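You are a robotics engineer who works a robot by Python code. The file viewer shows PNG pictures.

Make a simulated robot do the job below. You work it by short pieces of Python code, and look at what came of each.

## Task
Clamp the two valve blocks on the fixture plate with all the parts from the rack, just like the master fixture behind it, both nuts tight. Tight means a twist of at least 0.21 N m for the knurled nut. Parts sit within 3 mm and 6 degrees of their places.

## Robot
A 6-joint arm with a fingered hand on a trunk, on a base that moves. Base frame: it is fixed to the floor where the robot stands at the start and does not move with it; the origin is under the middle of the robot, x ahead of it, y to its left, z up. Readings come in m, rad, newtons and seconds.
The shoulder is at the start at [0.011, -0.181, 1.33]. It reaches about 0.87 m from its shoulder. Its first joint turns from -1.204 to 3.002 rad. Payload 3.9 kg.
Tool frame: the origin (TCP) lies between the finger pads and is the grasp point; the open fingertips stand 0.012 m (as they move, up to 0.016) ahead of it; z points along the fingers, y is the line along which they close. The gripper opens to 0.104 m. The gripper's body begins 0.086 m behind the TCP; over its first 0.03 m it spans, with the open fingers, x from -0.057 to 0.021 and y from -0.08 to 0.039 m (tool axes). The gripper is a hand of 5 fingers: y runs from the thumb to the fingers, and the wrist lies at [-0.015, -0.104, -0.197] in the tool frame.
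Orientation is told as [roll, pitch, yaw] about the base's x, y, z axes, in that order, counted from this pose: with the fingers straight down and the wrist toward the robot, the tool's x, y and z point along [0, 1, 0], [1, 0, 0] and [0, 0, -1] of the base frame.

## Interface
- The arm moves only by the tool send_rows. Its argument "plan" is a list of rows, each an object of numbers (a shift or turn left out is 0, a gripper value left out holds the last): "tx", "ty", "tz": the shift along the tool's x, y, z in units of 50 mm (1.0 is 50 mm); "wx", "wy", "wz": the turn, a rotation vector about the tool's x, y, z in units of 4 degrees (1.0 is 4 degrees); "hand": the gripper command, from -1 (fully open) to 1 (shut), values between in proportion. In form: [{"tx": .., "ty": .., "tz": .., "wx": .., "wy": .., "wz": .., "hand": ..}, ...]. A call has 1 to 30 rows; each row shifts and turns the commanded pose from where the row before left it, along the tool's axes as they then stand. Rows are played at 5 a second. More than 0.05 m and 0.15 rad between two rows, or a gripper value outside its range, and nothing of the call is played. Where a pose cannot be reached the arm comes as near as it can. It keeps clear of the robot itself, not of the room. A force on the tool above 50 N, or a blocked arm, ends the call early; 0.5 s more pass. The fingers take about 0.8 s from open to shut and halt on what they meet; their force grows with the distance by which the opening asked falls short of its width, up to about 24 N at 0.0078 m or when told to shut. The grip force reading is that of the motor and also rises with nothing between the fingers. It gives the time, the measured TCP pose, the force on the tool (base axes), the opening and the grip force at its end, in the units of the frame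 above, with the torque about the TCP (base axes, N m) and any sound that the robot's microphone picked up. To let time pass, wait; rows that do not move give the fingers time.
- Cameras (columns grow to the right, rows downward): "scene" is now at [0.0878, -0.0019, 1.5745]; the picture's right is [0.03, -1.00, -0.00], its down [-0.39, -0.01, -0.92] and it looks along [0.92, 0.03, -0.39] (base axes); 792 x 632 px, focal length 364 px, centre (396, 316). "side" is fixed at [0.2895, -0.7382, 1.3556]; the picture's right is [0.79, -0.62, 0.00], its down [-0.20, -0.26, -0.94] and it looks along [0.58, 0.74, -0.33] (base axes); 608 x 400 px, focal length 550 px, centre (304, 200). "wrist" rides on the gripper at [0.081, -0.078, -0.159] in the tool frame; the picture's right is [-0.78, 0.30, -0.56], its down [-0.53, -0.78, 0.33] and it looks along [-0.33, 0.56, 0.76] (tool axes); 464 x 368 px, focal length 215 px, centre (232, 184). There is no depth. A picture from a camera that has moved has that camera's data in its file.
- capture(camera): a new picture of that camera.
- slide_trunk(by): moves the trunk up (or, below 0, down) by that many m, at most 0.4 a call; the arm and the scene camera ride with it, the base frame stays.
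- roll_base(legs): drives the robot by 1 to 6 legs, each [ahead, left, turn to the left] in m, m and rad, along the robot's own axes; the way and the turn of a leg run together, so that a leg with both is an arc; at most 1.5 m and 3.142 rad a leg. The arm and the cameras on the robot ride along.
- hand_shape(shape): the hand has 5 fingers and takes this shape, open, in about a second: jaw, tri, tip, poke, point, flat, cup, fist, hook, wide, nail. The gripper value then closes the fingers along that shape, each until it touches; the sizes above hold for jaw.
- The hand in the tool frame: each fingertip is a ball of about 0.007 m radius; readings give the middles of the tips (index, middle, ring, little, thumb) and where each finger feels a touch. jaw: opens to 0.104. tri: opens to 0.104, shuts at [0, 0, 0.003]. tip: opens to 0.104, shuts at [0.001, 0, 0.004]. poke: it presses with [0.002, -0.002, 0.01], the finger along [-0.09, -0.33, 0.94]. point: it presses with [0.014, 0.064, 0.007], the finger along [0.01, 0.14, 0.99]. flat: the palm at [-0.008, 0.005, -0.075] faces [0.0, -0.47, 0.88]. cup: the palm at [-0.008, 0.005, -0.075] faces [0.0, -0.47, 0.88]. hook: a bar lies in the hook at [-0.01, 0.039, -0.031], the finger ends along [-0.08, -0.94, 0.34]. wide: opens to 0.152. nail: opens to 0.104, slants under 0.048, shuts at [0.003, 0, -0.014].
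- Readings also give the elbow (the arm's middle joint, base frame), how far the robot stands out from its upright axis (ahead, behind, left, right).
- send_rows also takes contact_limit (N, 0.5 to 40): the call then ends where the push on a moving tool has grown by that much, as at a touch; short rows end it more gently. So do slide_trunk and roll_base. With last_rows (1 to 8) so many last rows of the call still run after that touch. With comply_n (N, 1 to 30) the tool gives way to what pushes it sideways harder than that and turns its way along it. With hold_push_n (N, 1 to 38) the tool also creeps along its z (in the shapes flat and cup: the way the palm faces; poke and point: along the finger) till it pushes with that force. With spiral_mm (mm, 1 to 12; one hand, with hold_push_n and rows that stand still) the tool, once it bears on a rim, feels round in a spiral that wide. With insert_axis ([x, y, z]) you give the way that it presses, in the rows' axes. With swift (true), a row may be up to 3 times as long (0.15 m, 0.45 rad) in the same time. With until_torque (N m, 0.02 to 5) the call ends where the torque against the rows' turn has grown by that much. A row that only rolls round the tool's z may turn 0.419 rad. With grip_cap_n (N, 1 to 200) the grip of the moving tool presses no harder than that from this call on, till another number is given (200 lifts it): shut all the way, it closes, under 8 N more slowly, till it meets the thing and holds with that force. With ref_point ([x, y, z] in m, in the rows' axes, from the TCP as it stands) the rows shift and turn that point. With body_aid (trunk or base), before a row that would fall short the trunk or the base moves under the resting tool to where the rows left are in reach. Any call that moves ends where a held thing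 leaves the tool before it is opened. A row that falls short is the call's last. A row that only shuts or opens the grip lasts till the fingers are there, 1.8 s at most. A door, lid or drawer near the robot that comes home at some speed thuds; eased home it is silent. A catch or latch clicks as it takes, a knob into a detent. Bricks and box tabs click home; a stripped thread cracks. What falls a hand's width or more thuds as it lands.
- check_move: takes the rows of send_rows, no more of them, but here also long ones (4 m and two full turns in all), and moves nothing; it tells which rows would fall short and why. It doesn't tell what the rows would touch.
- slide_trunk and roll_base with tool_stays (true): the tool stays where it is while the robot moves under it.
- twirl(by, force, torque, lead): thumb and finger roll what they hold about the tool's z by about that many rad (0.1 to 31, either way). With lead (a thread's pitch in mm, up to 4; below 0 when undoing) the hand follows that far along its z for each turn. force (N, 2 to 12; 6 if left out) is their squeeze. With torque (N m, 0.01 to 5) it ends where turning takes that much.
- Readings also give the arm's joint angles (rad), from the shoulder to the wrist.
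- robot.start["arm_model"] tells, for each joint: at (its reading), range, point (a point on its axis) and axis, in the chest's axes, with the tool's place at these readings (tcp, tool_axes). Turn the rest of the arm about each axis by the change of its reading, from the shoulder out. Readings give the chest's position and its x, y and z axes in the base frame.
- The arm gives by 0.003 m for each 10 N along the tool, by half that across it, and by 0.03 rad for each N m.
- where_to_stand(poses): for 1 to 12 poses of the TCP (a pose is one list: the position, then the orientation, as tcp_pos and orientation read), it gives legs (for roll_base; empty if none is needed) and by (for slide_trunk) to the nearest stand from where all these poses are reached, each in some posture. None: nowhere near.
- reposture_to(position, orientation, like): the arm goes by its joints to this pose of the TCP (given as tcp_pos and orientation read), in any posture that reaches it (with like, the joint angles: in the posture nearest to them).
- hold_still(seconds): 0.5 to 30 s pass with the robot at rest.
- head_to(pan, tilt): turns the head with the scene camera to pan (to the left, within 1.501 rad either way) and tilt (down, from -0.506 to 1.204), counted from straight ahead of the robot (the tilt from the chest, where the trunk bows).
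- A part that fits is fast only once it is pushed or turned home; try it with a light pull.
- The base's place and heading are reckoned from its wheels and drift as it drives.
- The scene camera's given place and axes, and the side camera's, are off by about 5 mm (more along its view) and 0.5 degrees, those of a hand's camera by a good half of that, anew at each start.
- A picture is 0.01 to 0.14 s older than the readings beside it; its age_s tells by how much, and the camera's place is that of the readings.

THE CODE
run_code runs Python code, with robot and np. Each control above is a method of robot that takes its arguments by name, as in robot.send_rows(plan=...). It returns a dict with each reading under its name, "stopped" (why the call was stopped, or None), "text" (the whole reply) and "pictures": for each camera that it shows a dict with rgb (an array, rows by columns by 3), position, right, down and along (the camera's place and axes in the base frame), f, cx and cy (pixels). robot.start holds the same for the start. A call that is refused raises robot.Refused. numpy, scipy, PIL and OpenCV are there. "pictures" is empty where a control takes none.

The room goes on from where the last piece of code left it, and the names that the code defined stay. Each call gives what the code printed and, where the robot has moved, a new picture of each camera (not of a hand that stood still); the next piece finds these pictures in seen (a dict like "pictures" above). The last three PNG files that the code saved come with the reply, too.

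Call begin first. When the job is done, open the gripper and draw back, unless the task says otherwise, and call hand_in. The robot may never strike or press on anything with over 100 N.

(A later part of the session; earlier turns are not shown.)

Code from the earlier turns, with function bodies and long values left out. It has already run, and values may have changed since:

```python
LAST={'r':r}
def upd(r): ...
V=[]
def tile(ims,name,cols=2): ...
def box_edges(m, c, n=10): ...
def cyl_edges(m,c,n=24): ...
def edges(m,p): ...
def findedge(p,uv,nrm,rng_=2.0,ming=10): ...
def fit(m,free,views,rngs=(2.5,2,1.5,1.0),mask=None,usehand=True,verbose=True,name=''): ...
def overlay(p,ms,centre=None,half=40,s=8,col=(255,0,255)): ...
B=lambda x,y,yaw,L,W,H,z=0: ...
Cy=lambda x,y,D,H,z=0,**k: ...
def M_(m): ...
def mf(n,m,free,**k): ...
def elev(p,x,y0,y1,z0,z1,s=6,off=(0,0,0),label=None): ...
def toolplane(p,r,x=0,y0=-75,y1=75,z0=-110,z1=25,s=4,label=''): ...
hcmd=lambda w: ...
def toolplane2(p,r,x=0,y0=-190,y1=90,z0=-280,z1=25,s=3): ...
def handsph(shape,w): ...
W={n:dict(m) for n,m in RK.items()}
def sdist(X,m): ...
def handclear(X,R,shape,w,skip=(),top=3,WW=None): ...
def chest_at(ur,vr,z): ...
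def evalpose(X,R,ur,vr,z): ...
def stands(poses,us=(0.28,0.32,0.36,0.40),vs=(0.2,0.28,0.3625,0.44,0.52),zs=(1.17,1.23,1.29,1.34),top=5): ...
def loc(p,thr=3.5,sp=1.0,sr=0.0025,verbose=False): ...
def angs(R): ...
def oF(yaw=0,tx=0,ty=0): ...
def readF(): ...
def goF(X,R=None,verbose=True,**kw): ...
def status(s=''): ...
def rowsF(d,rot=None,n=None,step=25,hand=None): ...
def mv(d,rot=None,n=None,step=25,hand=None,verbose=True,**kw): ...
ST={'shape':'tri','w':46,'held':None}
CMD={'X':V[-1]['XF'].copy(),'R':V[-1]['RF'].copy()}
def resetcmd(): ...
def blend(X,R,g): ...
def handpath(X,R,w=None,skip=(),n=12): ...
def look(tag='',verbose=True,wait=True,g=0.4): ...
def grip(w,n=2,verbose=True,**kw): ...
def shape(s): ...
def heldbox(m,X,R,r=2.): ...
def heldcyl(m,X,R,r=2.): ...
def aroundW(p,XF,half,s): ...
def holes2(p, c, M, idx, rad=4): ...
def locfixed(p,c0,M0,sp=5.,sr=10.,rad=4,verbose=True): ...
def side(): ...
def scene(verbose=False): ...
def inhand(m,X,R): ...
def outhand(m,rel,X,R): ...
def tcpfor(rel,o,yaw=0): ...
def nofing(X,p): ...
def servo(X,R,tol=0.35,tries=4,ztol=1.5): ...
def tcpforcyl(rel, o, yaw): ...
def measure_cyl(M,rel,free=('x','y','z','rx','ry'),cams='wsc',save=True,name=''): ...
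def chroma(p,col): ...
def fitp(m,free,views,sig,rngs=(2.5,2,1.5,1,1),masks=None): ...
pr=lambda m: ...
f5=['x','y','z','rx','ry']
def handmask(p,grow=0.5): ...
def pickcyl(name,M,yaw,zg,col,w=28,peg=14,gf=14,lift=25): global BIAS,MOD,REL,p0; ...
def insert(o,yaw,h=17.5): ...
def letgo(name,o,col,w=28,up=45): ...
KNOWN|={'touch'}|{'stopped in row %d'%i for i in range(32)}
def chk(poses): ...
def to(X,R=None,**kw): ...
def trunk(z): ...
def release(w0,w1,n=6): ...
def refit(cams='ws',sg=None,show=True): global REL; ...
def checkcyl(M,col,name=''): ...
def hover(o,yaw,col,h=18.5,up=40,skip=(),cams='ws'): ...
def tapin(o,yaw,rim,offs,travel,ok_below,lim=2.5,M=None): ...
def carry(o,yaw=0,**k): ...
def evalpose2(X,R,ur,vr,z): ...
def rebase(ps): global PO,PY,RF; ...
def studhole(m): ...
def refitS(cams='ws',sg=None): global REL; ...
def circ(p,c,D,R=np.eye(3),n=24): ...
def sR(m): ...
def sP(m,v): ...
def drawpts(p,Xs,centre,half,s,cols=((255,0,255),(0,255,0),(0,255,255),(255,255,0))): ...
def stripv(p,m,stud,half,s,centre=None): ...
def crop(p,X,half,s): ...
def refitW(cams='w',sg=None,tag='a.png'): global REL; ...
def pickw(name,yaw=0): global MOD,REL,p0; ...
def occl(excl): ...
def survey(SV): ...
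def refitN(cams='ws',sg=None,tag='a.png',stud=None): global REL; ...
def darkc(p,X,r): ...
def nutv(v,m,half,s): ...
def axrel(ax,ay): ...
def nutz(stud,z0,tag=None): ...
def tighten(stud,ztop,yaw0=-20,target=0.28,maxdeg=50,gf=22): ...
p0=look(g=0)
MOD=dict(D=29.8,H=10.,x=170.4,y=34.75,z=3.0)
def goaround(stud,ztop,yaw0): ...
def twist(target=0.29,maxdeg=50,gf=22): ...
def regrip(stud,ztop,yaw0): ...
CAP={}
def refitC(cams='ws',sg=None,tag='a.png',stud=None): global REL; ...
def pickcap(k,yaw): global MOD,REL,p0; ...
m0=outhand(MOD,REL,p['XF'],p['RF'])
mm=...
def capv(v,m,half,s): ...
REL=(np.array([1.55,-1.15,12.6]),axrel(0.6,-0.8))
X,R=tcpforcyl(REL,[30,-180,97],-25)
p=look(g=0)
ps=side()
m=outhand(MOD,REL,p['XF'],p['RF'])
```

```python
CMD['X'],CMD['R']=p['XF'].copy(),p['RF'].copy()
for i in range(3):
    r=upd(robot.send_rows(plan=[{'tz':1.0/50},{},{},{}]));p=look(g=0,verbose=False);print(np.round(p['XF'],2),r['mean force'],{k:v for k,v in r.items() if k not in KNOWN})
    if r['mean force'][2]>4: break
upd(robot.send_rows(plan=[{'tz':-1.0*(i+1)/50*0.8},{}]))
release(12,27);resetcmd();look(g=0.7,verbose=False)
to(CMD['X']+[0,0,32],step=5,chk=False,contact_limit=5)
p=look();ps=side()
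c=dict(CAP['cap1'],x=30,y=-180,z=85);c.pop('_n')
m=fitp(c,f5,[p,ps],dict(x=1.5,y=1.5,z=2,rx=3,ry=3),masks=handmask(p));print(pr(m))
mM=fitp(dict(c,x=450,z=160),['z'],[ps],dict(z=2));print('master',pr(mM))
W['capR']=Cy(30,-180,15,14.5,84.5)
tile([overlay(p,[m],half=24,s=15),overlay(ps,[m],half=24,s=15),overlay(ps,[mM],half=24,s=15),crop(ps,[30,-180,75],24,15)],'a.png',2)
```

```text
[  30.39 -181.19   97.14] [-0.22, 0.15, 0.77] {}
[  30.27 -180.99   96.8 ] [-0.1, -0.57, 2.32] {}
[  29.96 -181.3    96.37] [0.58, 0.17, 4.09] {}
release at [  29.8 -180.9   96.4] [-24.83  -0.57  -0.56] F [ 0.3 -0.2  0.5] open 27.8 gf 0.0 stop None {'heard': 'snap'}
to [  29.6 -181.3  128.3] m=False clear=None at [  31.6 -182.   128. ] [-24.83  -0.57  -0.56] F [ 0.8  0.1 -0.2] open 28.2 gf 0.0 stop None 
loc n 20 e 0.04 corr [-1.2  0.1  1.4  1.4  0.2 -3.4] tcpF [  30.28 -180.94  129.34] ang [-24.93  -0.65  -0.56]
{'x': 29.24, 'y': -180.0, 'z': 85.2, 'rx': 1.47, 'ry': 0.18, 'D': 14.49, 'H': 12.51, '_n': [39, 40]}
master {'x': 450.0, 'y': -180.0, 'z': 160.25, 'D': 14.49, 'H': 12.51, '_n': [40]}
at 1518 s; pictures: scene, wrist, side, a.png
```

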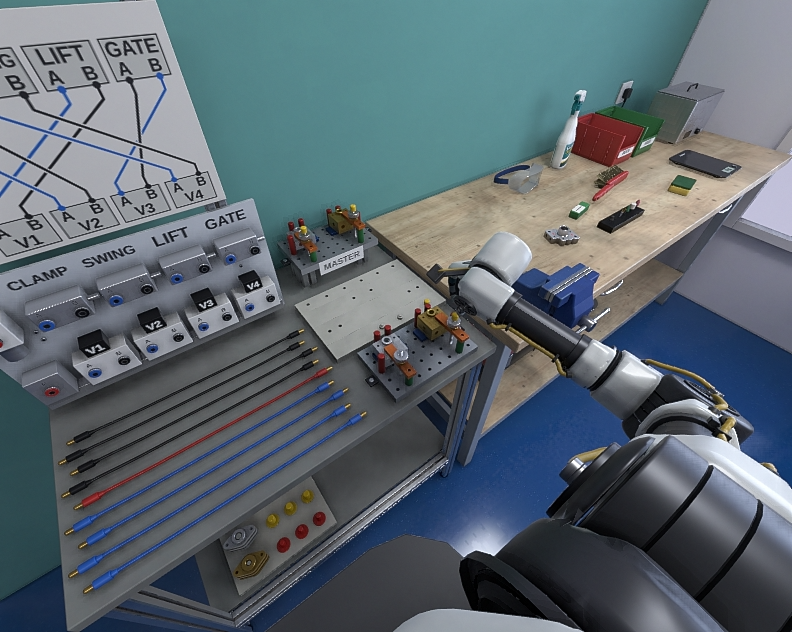

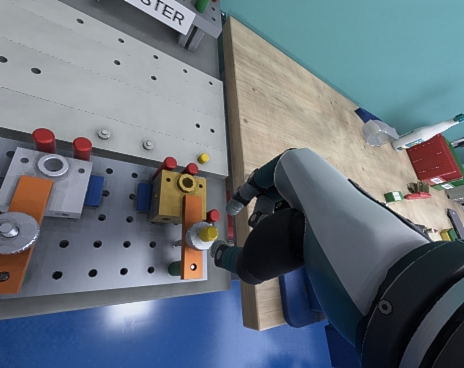

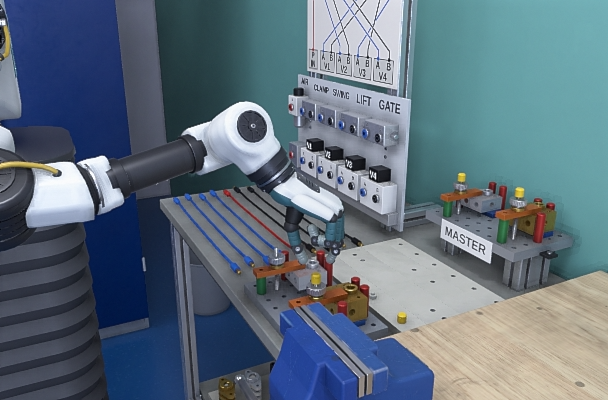

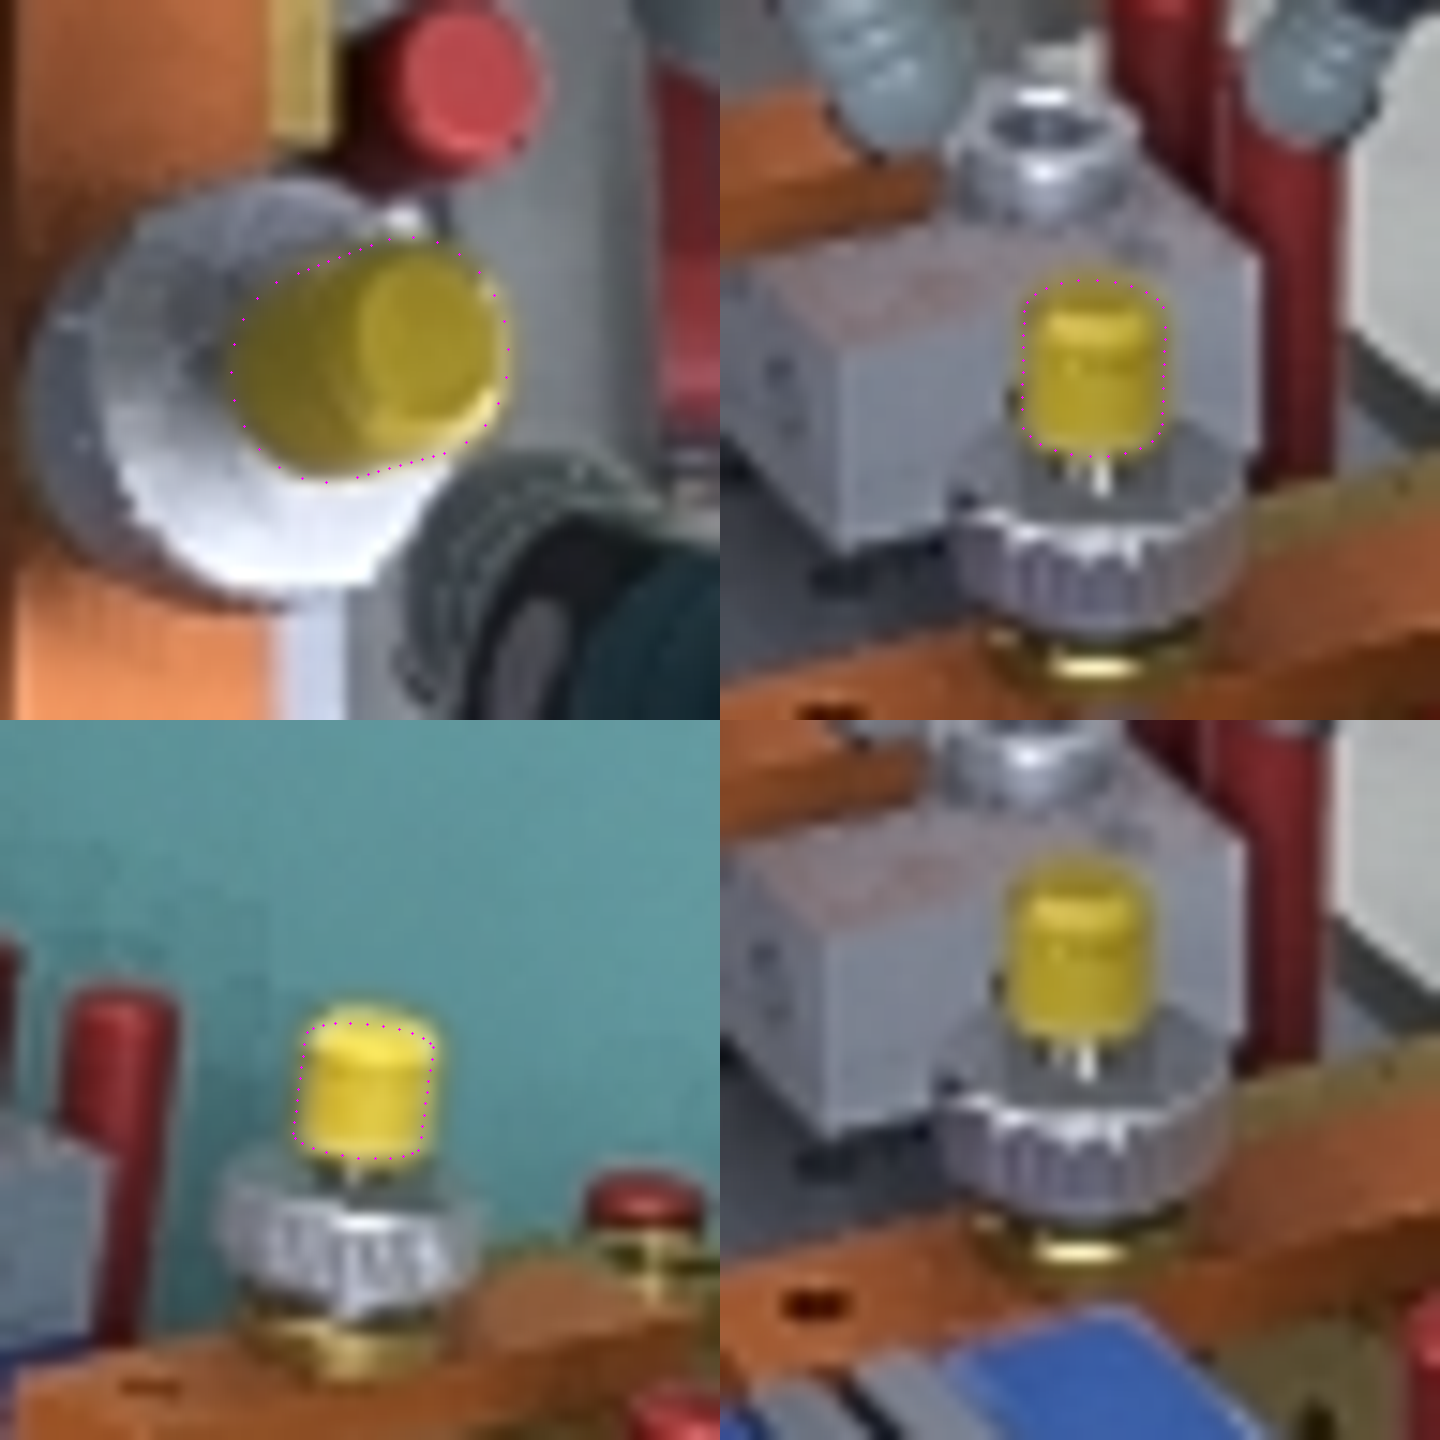

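```python
to([110,-200,128],oF(-35),step=15,verbose=False)
to([168,-221,85],step=15,verbose=False)
pickcap('cap1',-35)
to(CMD['X']+[0,0,70],step=10,skip=('rack','plate'),verbose=False)
to([150,-165,112],oF(-25),step=15)
p=look();ps=side()
m0=outhand(MOD,REL,p['XF'],p['RF'])
for vs in ([p],[ps],[p,ps]):
    mm=fitp(m0,f5,vs,dict(x=1.5,y=1.5,z=1.0,rx=8,ry=8),rngs=(2.5,2,1.5,1,1),masks=handmask(p));rel=inhand(mm,p['XF'],p['RF']);print(pr(mm),np.round(np.degrees(-rel[1][:2,2]),1),rel[0])
tile([capv(p,mm,24,15),capv(ps,mm,18,20),crop(p,sP(mm,[0,0,7]),24,15),crop(ps,sP(mm,[0,0,7]),18,20)],'a.png',2)
```

```text
servo 1 err [-0.2   0.18 -0.13] n 9 cmd-X [ 0.09  0.15 -0.1 ]
servo 2 err [-0.27 -0.11 -0.04] n 10 cmd-X [0.14 0.01 0.02]
to [ 168.6 -221.7   11.8] m=False clear=None at [ 168.5 -221.    10.9] [-34.91  -0.06   0.11] F [ 0.1 -0.3  0.5] open 25.2 gf 0.0 stop None 
[[0.0043, 0.0221, 0.0122], None, None, None, None]
loc n 10 e 0.06 corr [ 0.6 -0.7  1.4 -0.2 -0.3 -2.4] tcpF [ 167.78 -222.21   12.32] ang [-35.01  -0.12   0.17]
on rack {'x': 168.7, 'y': -221.75, 'z': -2.0, 'D': 14.49, 'H': 12.51, '_n': [35]}
grip at [ 168.5 -220.8   10.9] [-34.91  -0.06   0.11] F [ 0.1 -0.1  0.6] open 11.1 gf 4.8 stop None 
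   tips [[0.9, 11.5, 4.7], [-8.9, -2.9, -55.0], [-1.2, -12.8, 2.8]]
[[0.0016, 0.0082, 0.0039], None, None, None, [0.0007, -0.0073, 0.0019]]
loc n 10 e 0.05 corr [ 0.6 -0.7  1.4 -0.3 -0.5 -2.5] tcpF [ 167.73 -222.27   12.28] ang [-35.02  -0.13   0.17]
[ 1.5396 -0.1281 14.2751]
 pred {'x': 168.47, 'y': -220.99, 'z': -1.99, 'rx': -0.01, 'ry': 0.01, 'D': 14.49, 'H': 12.51} 
 fit  {'x': 169.26, 'y': -219.87, 'z': -1.2, 'rx': 1.51, 'ry': -0.95, 'D': 14.49, 'H': 12.51, '_n': [23, 20]} gf 5.2 n 10
[ 2.9032 -0.123  13.4827]
to [ 168.2 -221.9   27.9] m=False clear=None at [ 169.2 -220.8   28. ] [-34.91   0.1   -0.35] F [ 0.  -0.1  0. ] open 11.1 gf 5.3 stop None 
[[0.0005, 0.0063, 0.0021], None, None, None, [0.0002, -0.0066, 0.0017]]
 pred {'x': 170.79, 'y': -219.55, 'z': 15.17, 'rx': 1.71, 'ry': -1.44, 'D': 14.49, 'H': 12.51} 
 fit  {'x': 170.35, 'y': -219.76, 'z': 15.34, 'rx': 1.74, 'ry': 0.27, 'D': 14.49, 'H': 12.51, '_n': [27, 21]} gf 4.8 n 9
[ 2.4731 -0.3615 13.3095]
to [ 150. -165.  112.] m=0.73 clear=(44.6, 'pin4', 'thumb') at [ 148.8 -164.8  111.6] [-25.     0.02   0.05] F [-0.3  0.3  0.3] open 11.6 gf 4.6 stop None 
loc n 20 e 0.06 corr [-0.2  0.5  1.1 -0.5  1.7 -3.2] tcpF [ 149.36 -165.51  113.  ] ang [-25.2   -0.01   0.14]
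{'x': 150.28, 'y': -163.26, 'z': 99.67, 'rx': -0.88, 'ry': 0.06, 'D': 14.49, 'H': 12.51, '_n': [27]} [-0.8  0.4] [ 2.4391 -0.0976 13.321 ]
{'x': 150.4, 'y': -162.85, 'z': 100.27, 'rx': 5.53, 'ry': -3.55, 'D': 14.49, 'H': 12.51, '_n': [24]} [6.6 1. ] [ 2.8608 -0.156  12.7269]
{'x': 150.3, 'y': -162.9, 'z': 99.96, 'rx': 1.67, 'ry': -1.32, 'D': 14.49, 'H': 12.51, '_n': [27, 24]} [2.1 0.6] [ 2.7729 -0.2326 13.0303]
at 1543 s; pictures: scene, wrist, side, b.png, a.png
```

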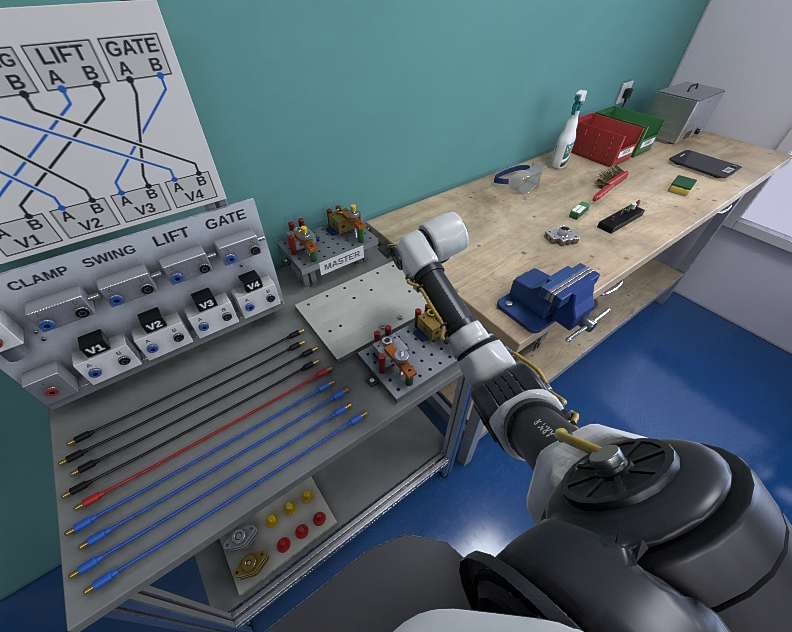

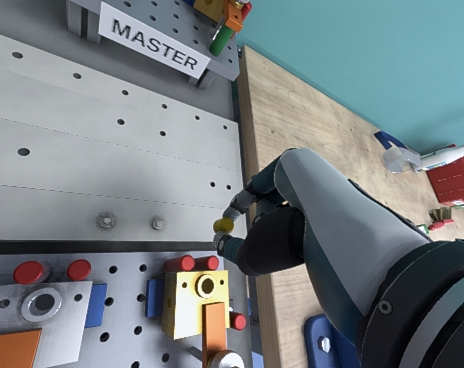

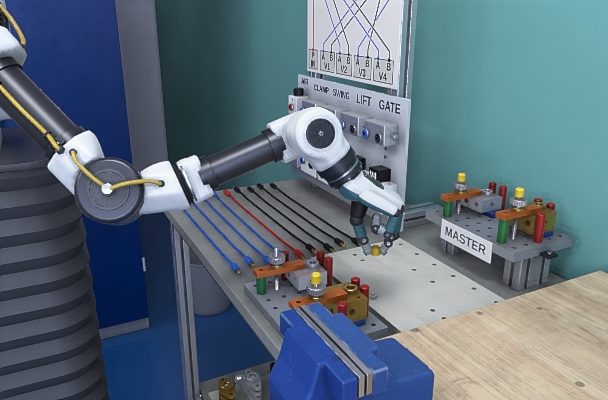

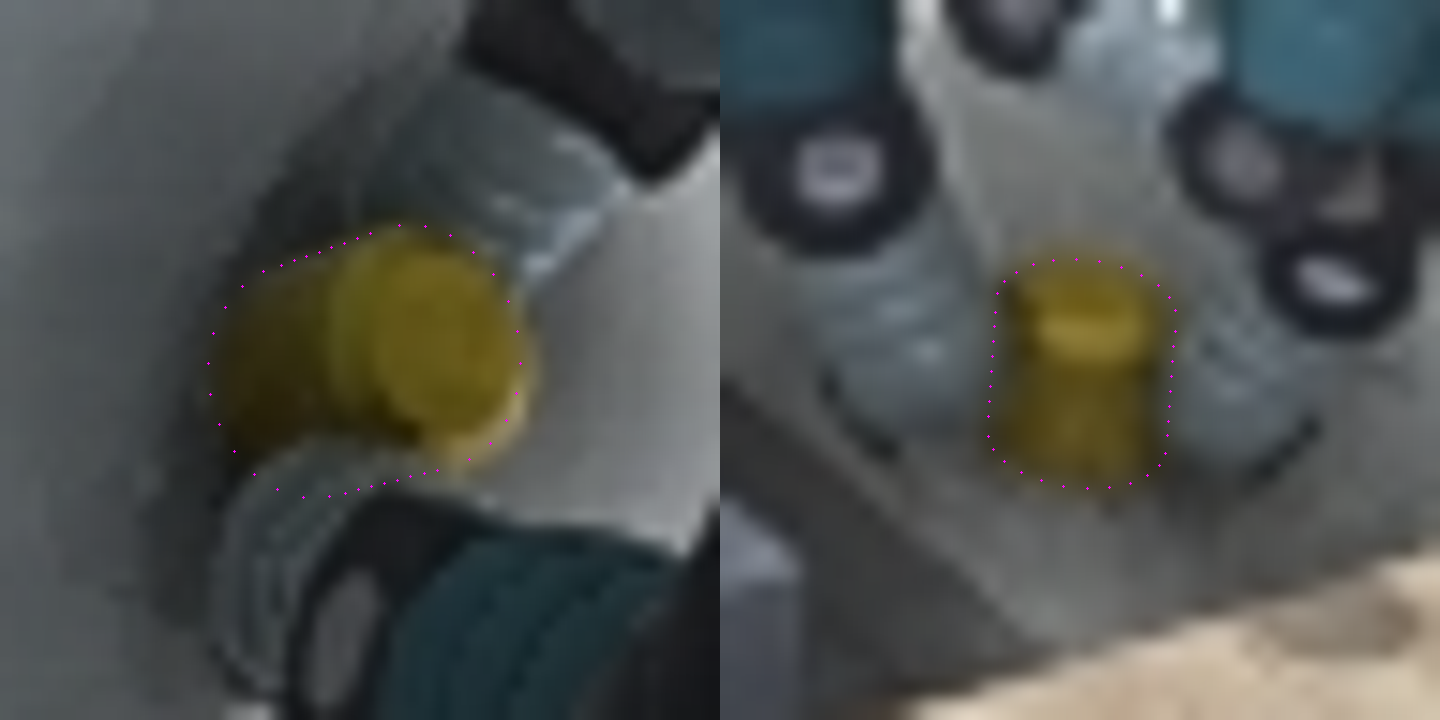

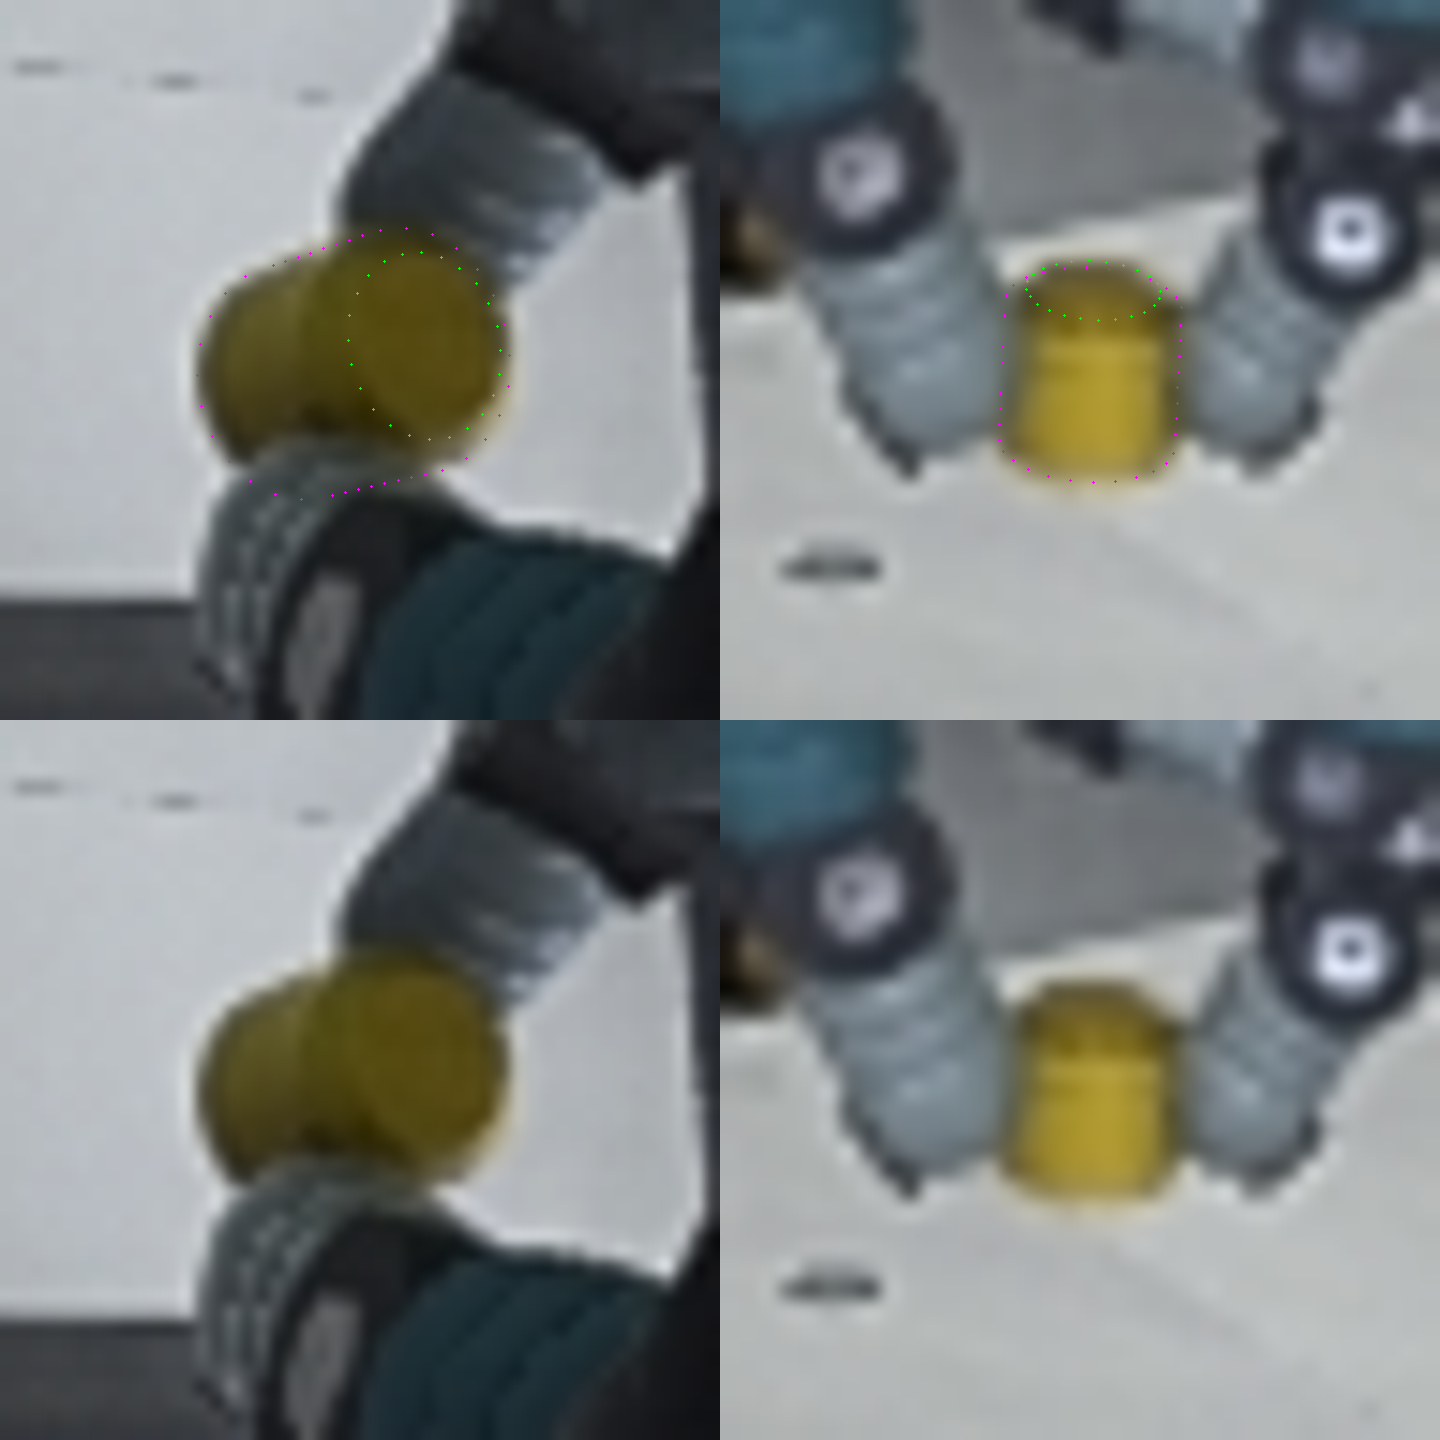

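```python
REL=(np.array([2.6,-0.15,13.2]),axrel(0.7,0.4))
to([95,-70,120],step=15,verbose=False)
X,R=tcpforcyl(REL,[30,-30,85.5],-25);print(X,angs(R))
to(X+[0,0,14],R,step=10,skip=('studL',));look(verbose=False)
to(X,R,step=4,skip=('studL',),verbose=False)
p=servo(X,R,tol=0.3)
m0=outhand(MOD,REL,p['XF'],p['RF']);ps=side()
m=fitp(m0,['x','y'],[p],dict(x=1,y=1),masks=handmask(p));print(pr(m0),pr(m))
tile([overlay(p,[m,W['studL']],half=24,s=15),overlay(ps,[m,W['studL']],half=18,s=20)],'b.png',2)
assert np.hypot(m['x']-30,m['y']+30)<0.9
r=to(CMD['X']+[0,0,-15],chk=False,step=1.0,contact_limit=2)
p=look(g=0);ps=side();m=outhand(MOD,REL,p['XF'],p['RF']);print(pr(m))
tile([capv(p,m,24,15),capv(ps,m,18,20)],'a.png',2)
```

```text
[ 29.189  -32.3125  98.7294] [-25.    -0.47   0.66]
to [ 29.2 -32.3 112.7] m=0.43 clear=(32.4, 'nutL', 'held') at [ 28.4 -32.9 111.2] [-24.53  -0.79   0.61] F [ 0.4 -0.8 -0.4] open 11.8 gf 4.5 stop None 
servo 3 err [-0.59 -0.21  0.27] n 12 cmd-X [-0.21 -0.12 -0.09]
{'x': 29.43, 'y': -30.22, 'z': 85.77, 'rx': -0.01, 'ry': -0.1, 'D': 14.49, 'H': 12.51} {'x': 28.82, 'y': -30.12, 'z': 85.77, 'rx': -0.01, 'ry': -0.1, 'D': 14.49, 'H': 12.51, '_n': [25]}
Traceback (most recent call last):
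  File "code162", line 10, in <module>
    assert np.hypot(m['x']-30,m['y']+30)<0.9
           ^^^^^^^^^^^^^^^^^^^^^^^^^^^^^^^^^
AssertionError
at 1554 s; pictures: scene, wrist, side, b.png
```

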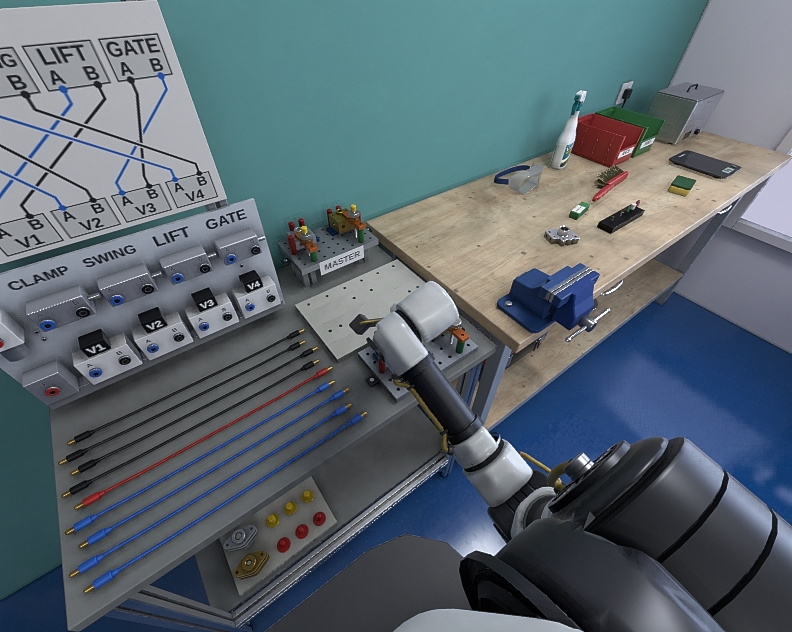

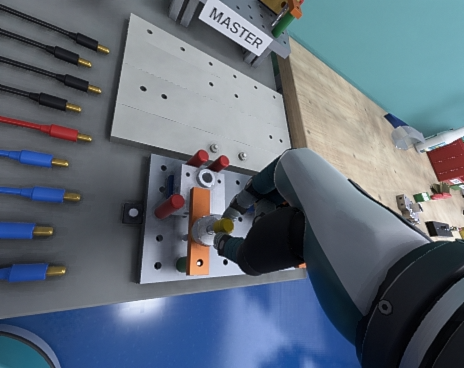

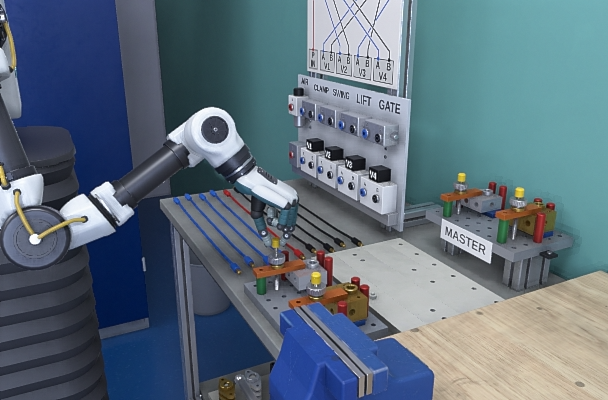

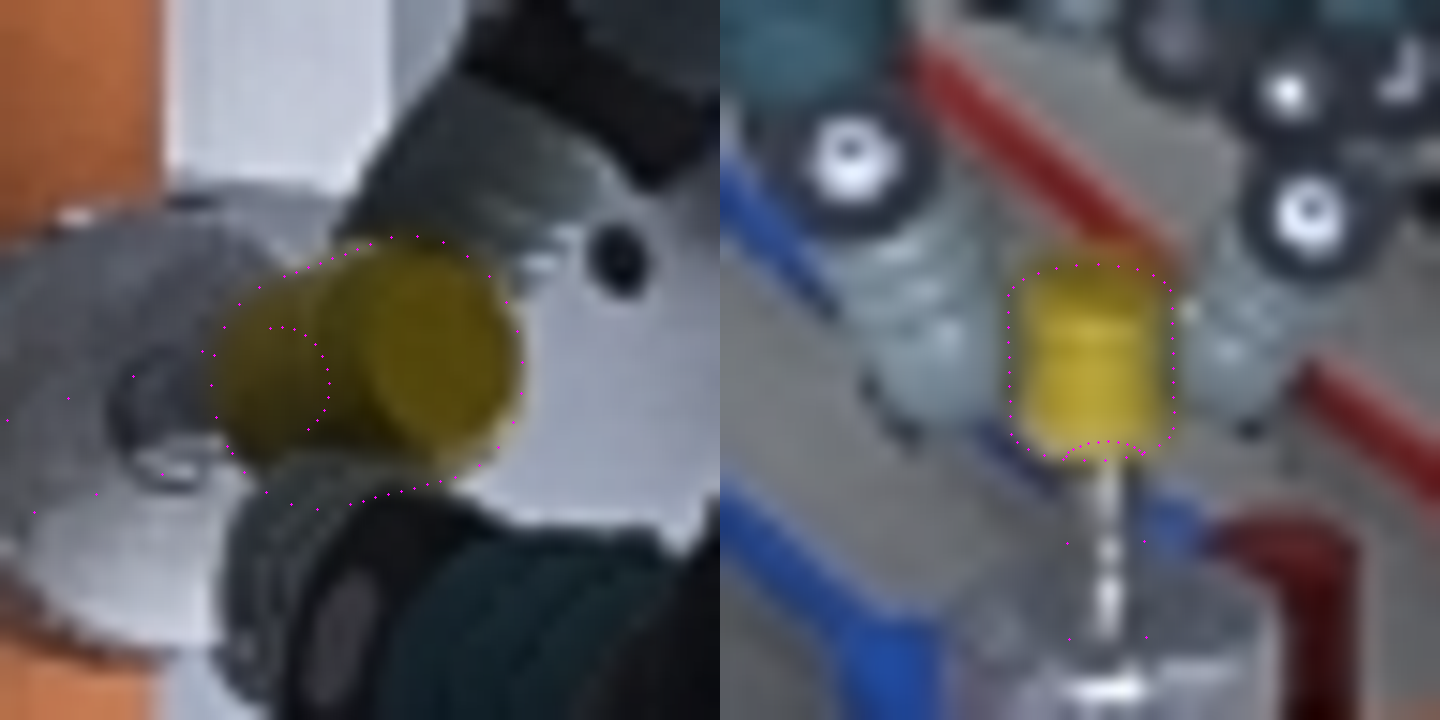

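```python
REL=inhand(m,p['XF'],p['RF'])
X,R=tcpforcyl(REL,[30,-30,85.5],-25)
to(X,R,chk=False,verbose=False);p=servo(X,R,tol=0.35)
m=outhand(MOD,REL,p['XF'],p['RF']);print(pr(m))
assert np.hypot(m['x']-30,m['y']+30)<0.8
r=to(CMD['X']+[0,0,-15],chk=False,step=1.0,contact_limit=2)
p=look(g=0);ps=side();m=outhand(MOD,REL,p['XF'],p['RF']);print(pr(m))
tile([capv(p,m,24,15),capv(ps,m,18,20)],'a.png',2)
```

```text
servo 3 err [-0.19 -0.14 -0.16] n 12 cmd-X [0.02 0.04 0.03]
{'x': 29.84, 'y': -30.13, 'z': 85.34, 'rx': 0.05, 'ry': -0.1, 'D': 14.49, 'H': 12.51}
to [ 29.8 -32.4  83.8] m=False clear=None at [ 27.4 -33.5  85.1] [-24.99  -0.59   0.78] F [0.  0.9 0.8] open 10.4 gf 5.7 stop stopped in row 15: the force on the tool changed by as much as was asked; the commanded pose now lies on the row's line, as far along as the tool got 
loc n 12 e 0.04 corr [-0.4  0.2 -0.  -0.1 -0.8 -1.5] tcpF [ 29.03 -32.84  85.27] ang [-25.16  -0.5    0.52]
{'x': 29.27, 'y': -30.44, 'z': 72.04, 'rx': -0.03, 'ry': -0.15, 'D': 14.49, 'H': 12.51}
at 1561 s; pictures: scene, wrist, side, a.png
```

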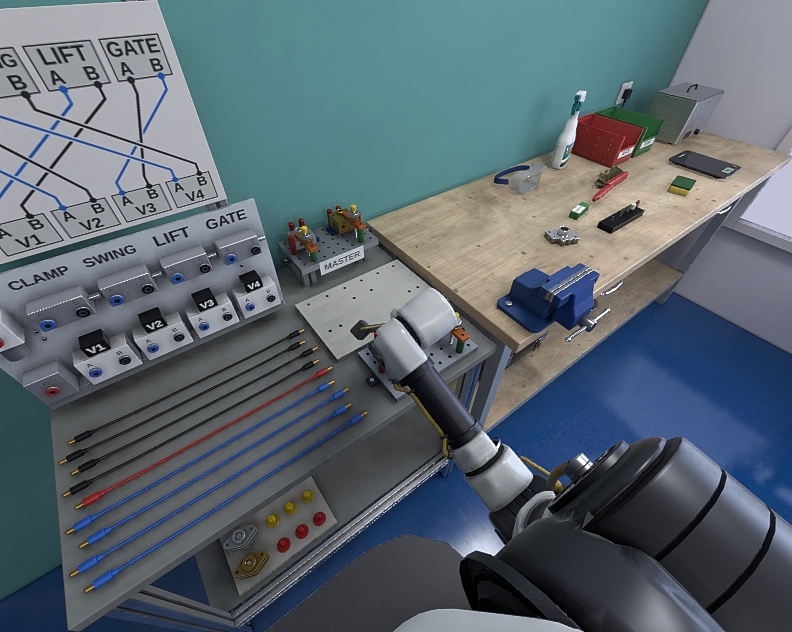

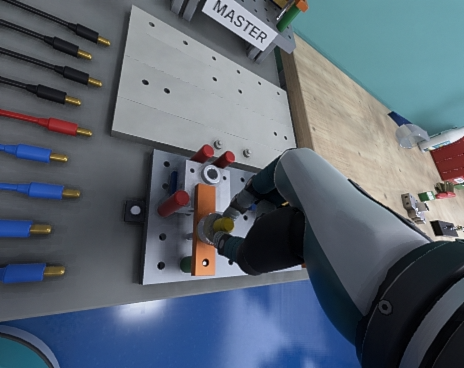

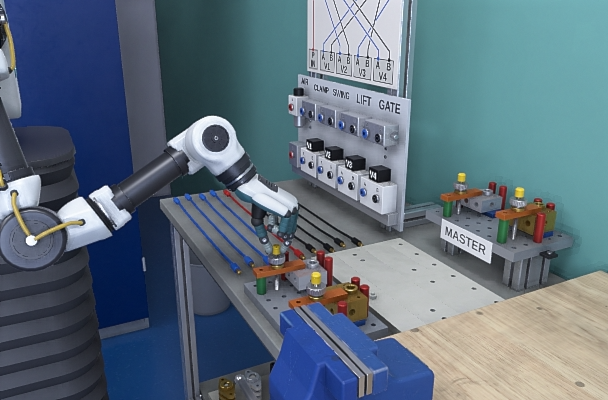

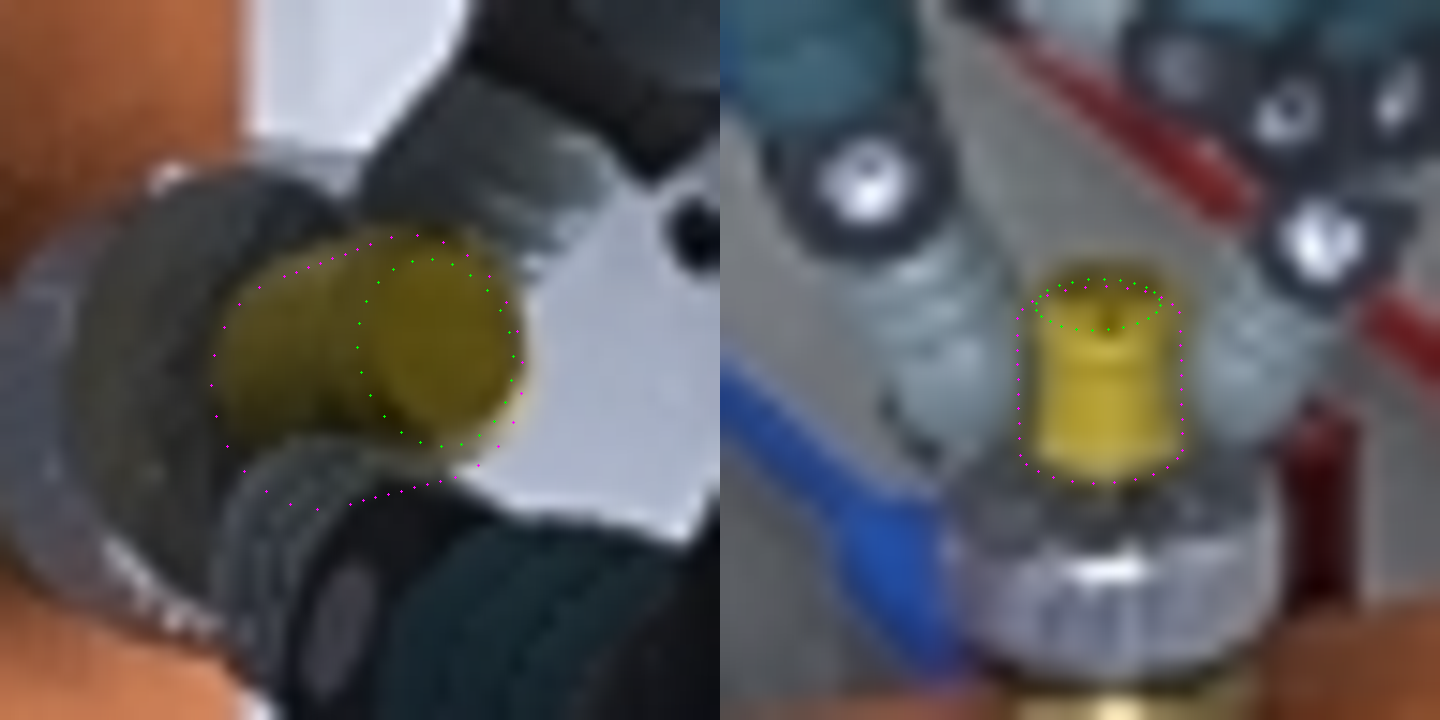

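```python
for i in range(3):
    r=upd(robot.send_rows(plan=[{'tz':1.0/50},{},{},{}]));p=look(g=0,verbose=False);print(np.round(p['XF'],2),r['mean force'],{k:v for k,v in r.items() if k not in KNOWN})
    if r['mean force'][2]>3.5: break
r=upd(robot.send_rows(plan=[{'tz':-1.0*(i+1)/50*0.8},{}]));print({k:v for k,v in r.items() if k not in KNOWN})
release(11,27);resetcmd();look(g=0.7,verbose=False)
to(CMD['X']+[0,0,34],step=5,chk=False,contact_limit=5)
p=look();ps=side()
c=dict(CAP['cap1'],x=30,y=-30,z=73);c.pop('_n')
m=fitp(c,f5,[p,ps],dict(x=1.5,y=1.5,z=2,rx=3,ry=3),masks=handmask(p));print(pr(m))
mM=fitp(dict(c,x=450,z=148),['z'],[ps],dict(z=2));print('master',pr(mM))
W['capL']=Cy(30,-30,15,14.5,73)
tile([overlay(p,[m],half=24,s=15),overlay(ps,[m],half=24,s=15),overlay(ps,[mM],half=24,s=15),crop(ps,[30,-30,63],24,15)],'a.png',2)
```

```text
[ 29.07 -32.92  85.  ] [-0.49, 0.08, 0.82] {}
[ 29.02 -32.58  84.36] [-0.22, -0.53, 2.88] {}
[ 28.89 -32.39  84.09] [-0.29, -0.53, 4.24] {}
{}
release at [ 29.1 -31.7  83.3] [-24.99  -0.45   0.65] F [-0.1 -0.1  0.6] open 29.0 gf 0.0 stop None {'heard': 'snap'}
to [ 29.2 -32.3 118.2] m=False clear=None at [ 30.2 -32.5 119. ] [-24.99  -0.45   0.65] F [-0.8 -0.2  0.6] open 29.1 gf 0.0 stop None 
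loc n 16 e 0.07 corr [-0.3 -0.1 -0.1  0.2 -0.1 -1.5] tcpF [ 29.27 -33.72 119.5 ] ang [-25.12  -0.48   0.63]
{'x': 30.17, 'y': -30.3, 'z': 72.96, 'rx': -1.54, 'ry': -0.65, 'D': 14.49, 'H': 12.51, '_n': [40, 36]}
master {'x': 450.0, 'y': -30.0, 'z': 148.35, 'D': 14.49, 'H': 12.51, '_n': [40]}
at 1571 s; pictures: scene, wrist, side, a.png
```

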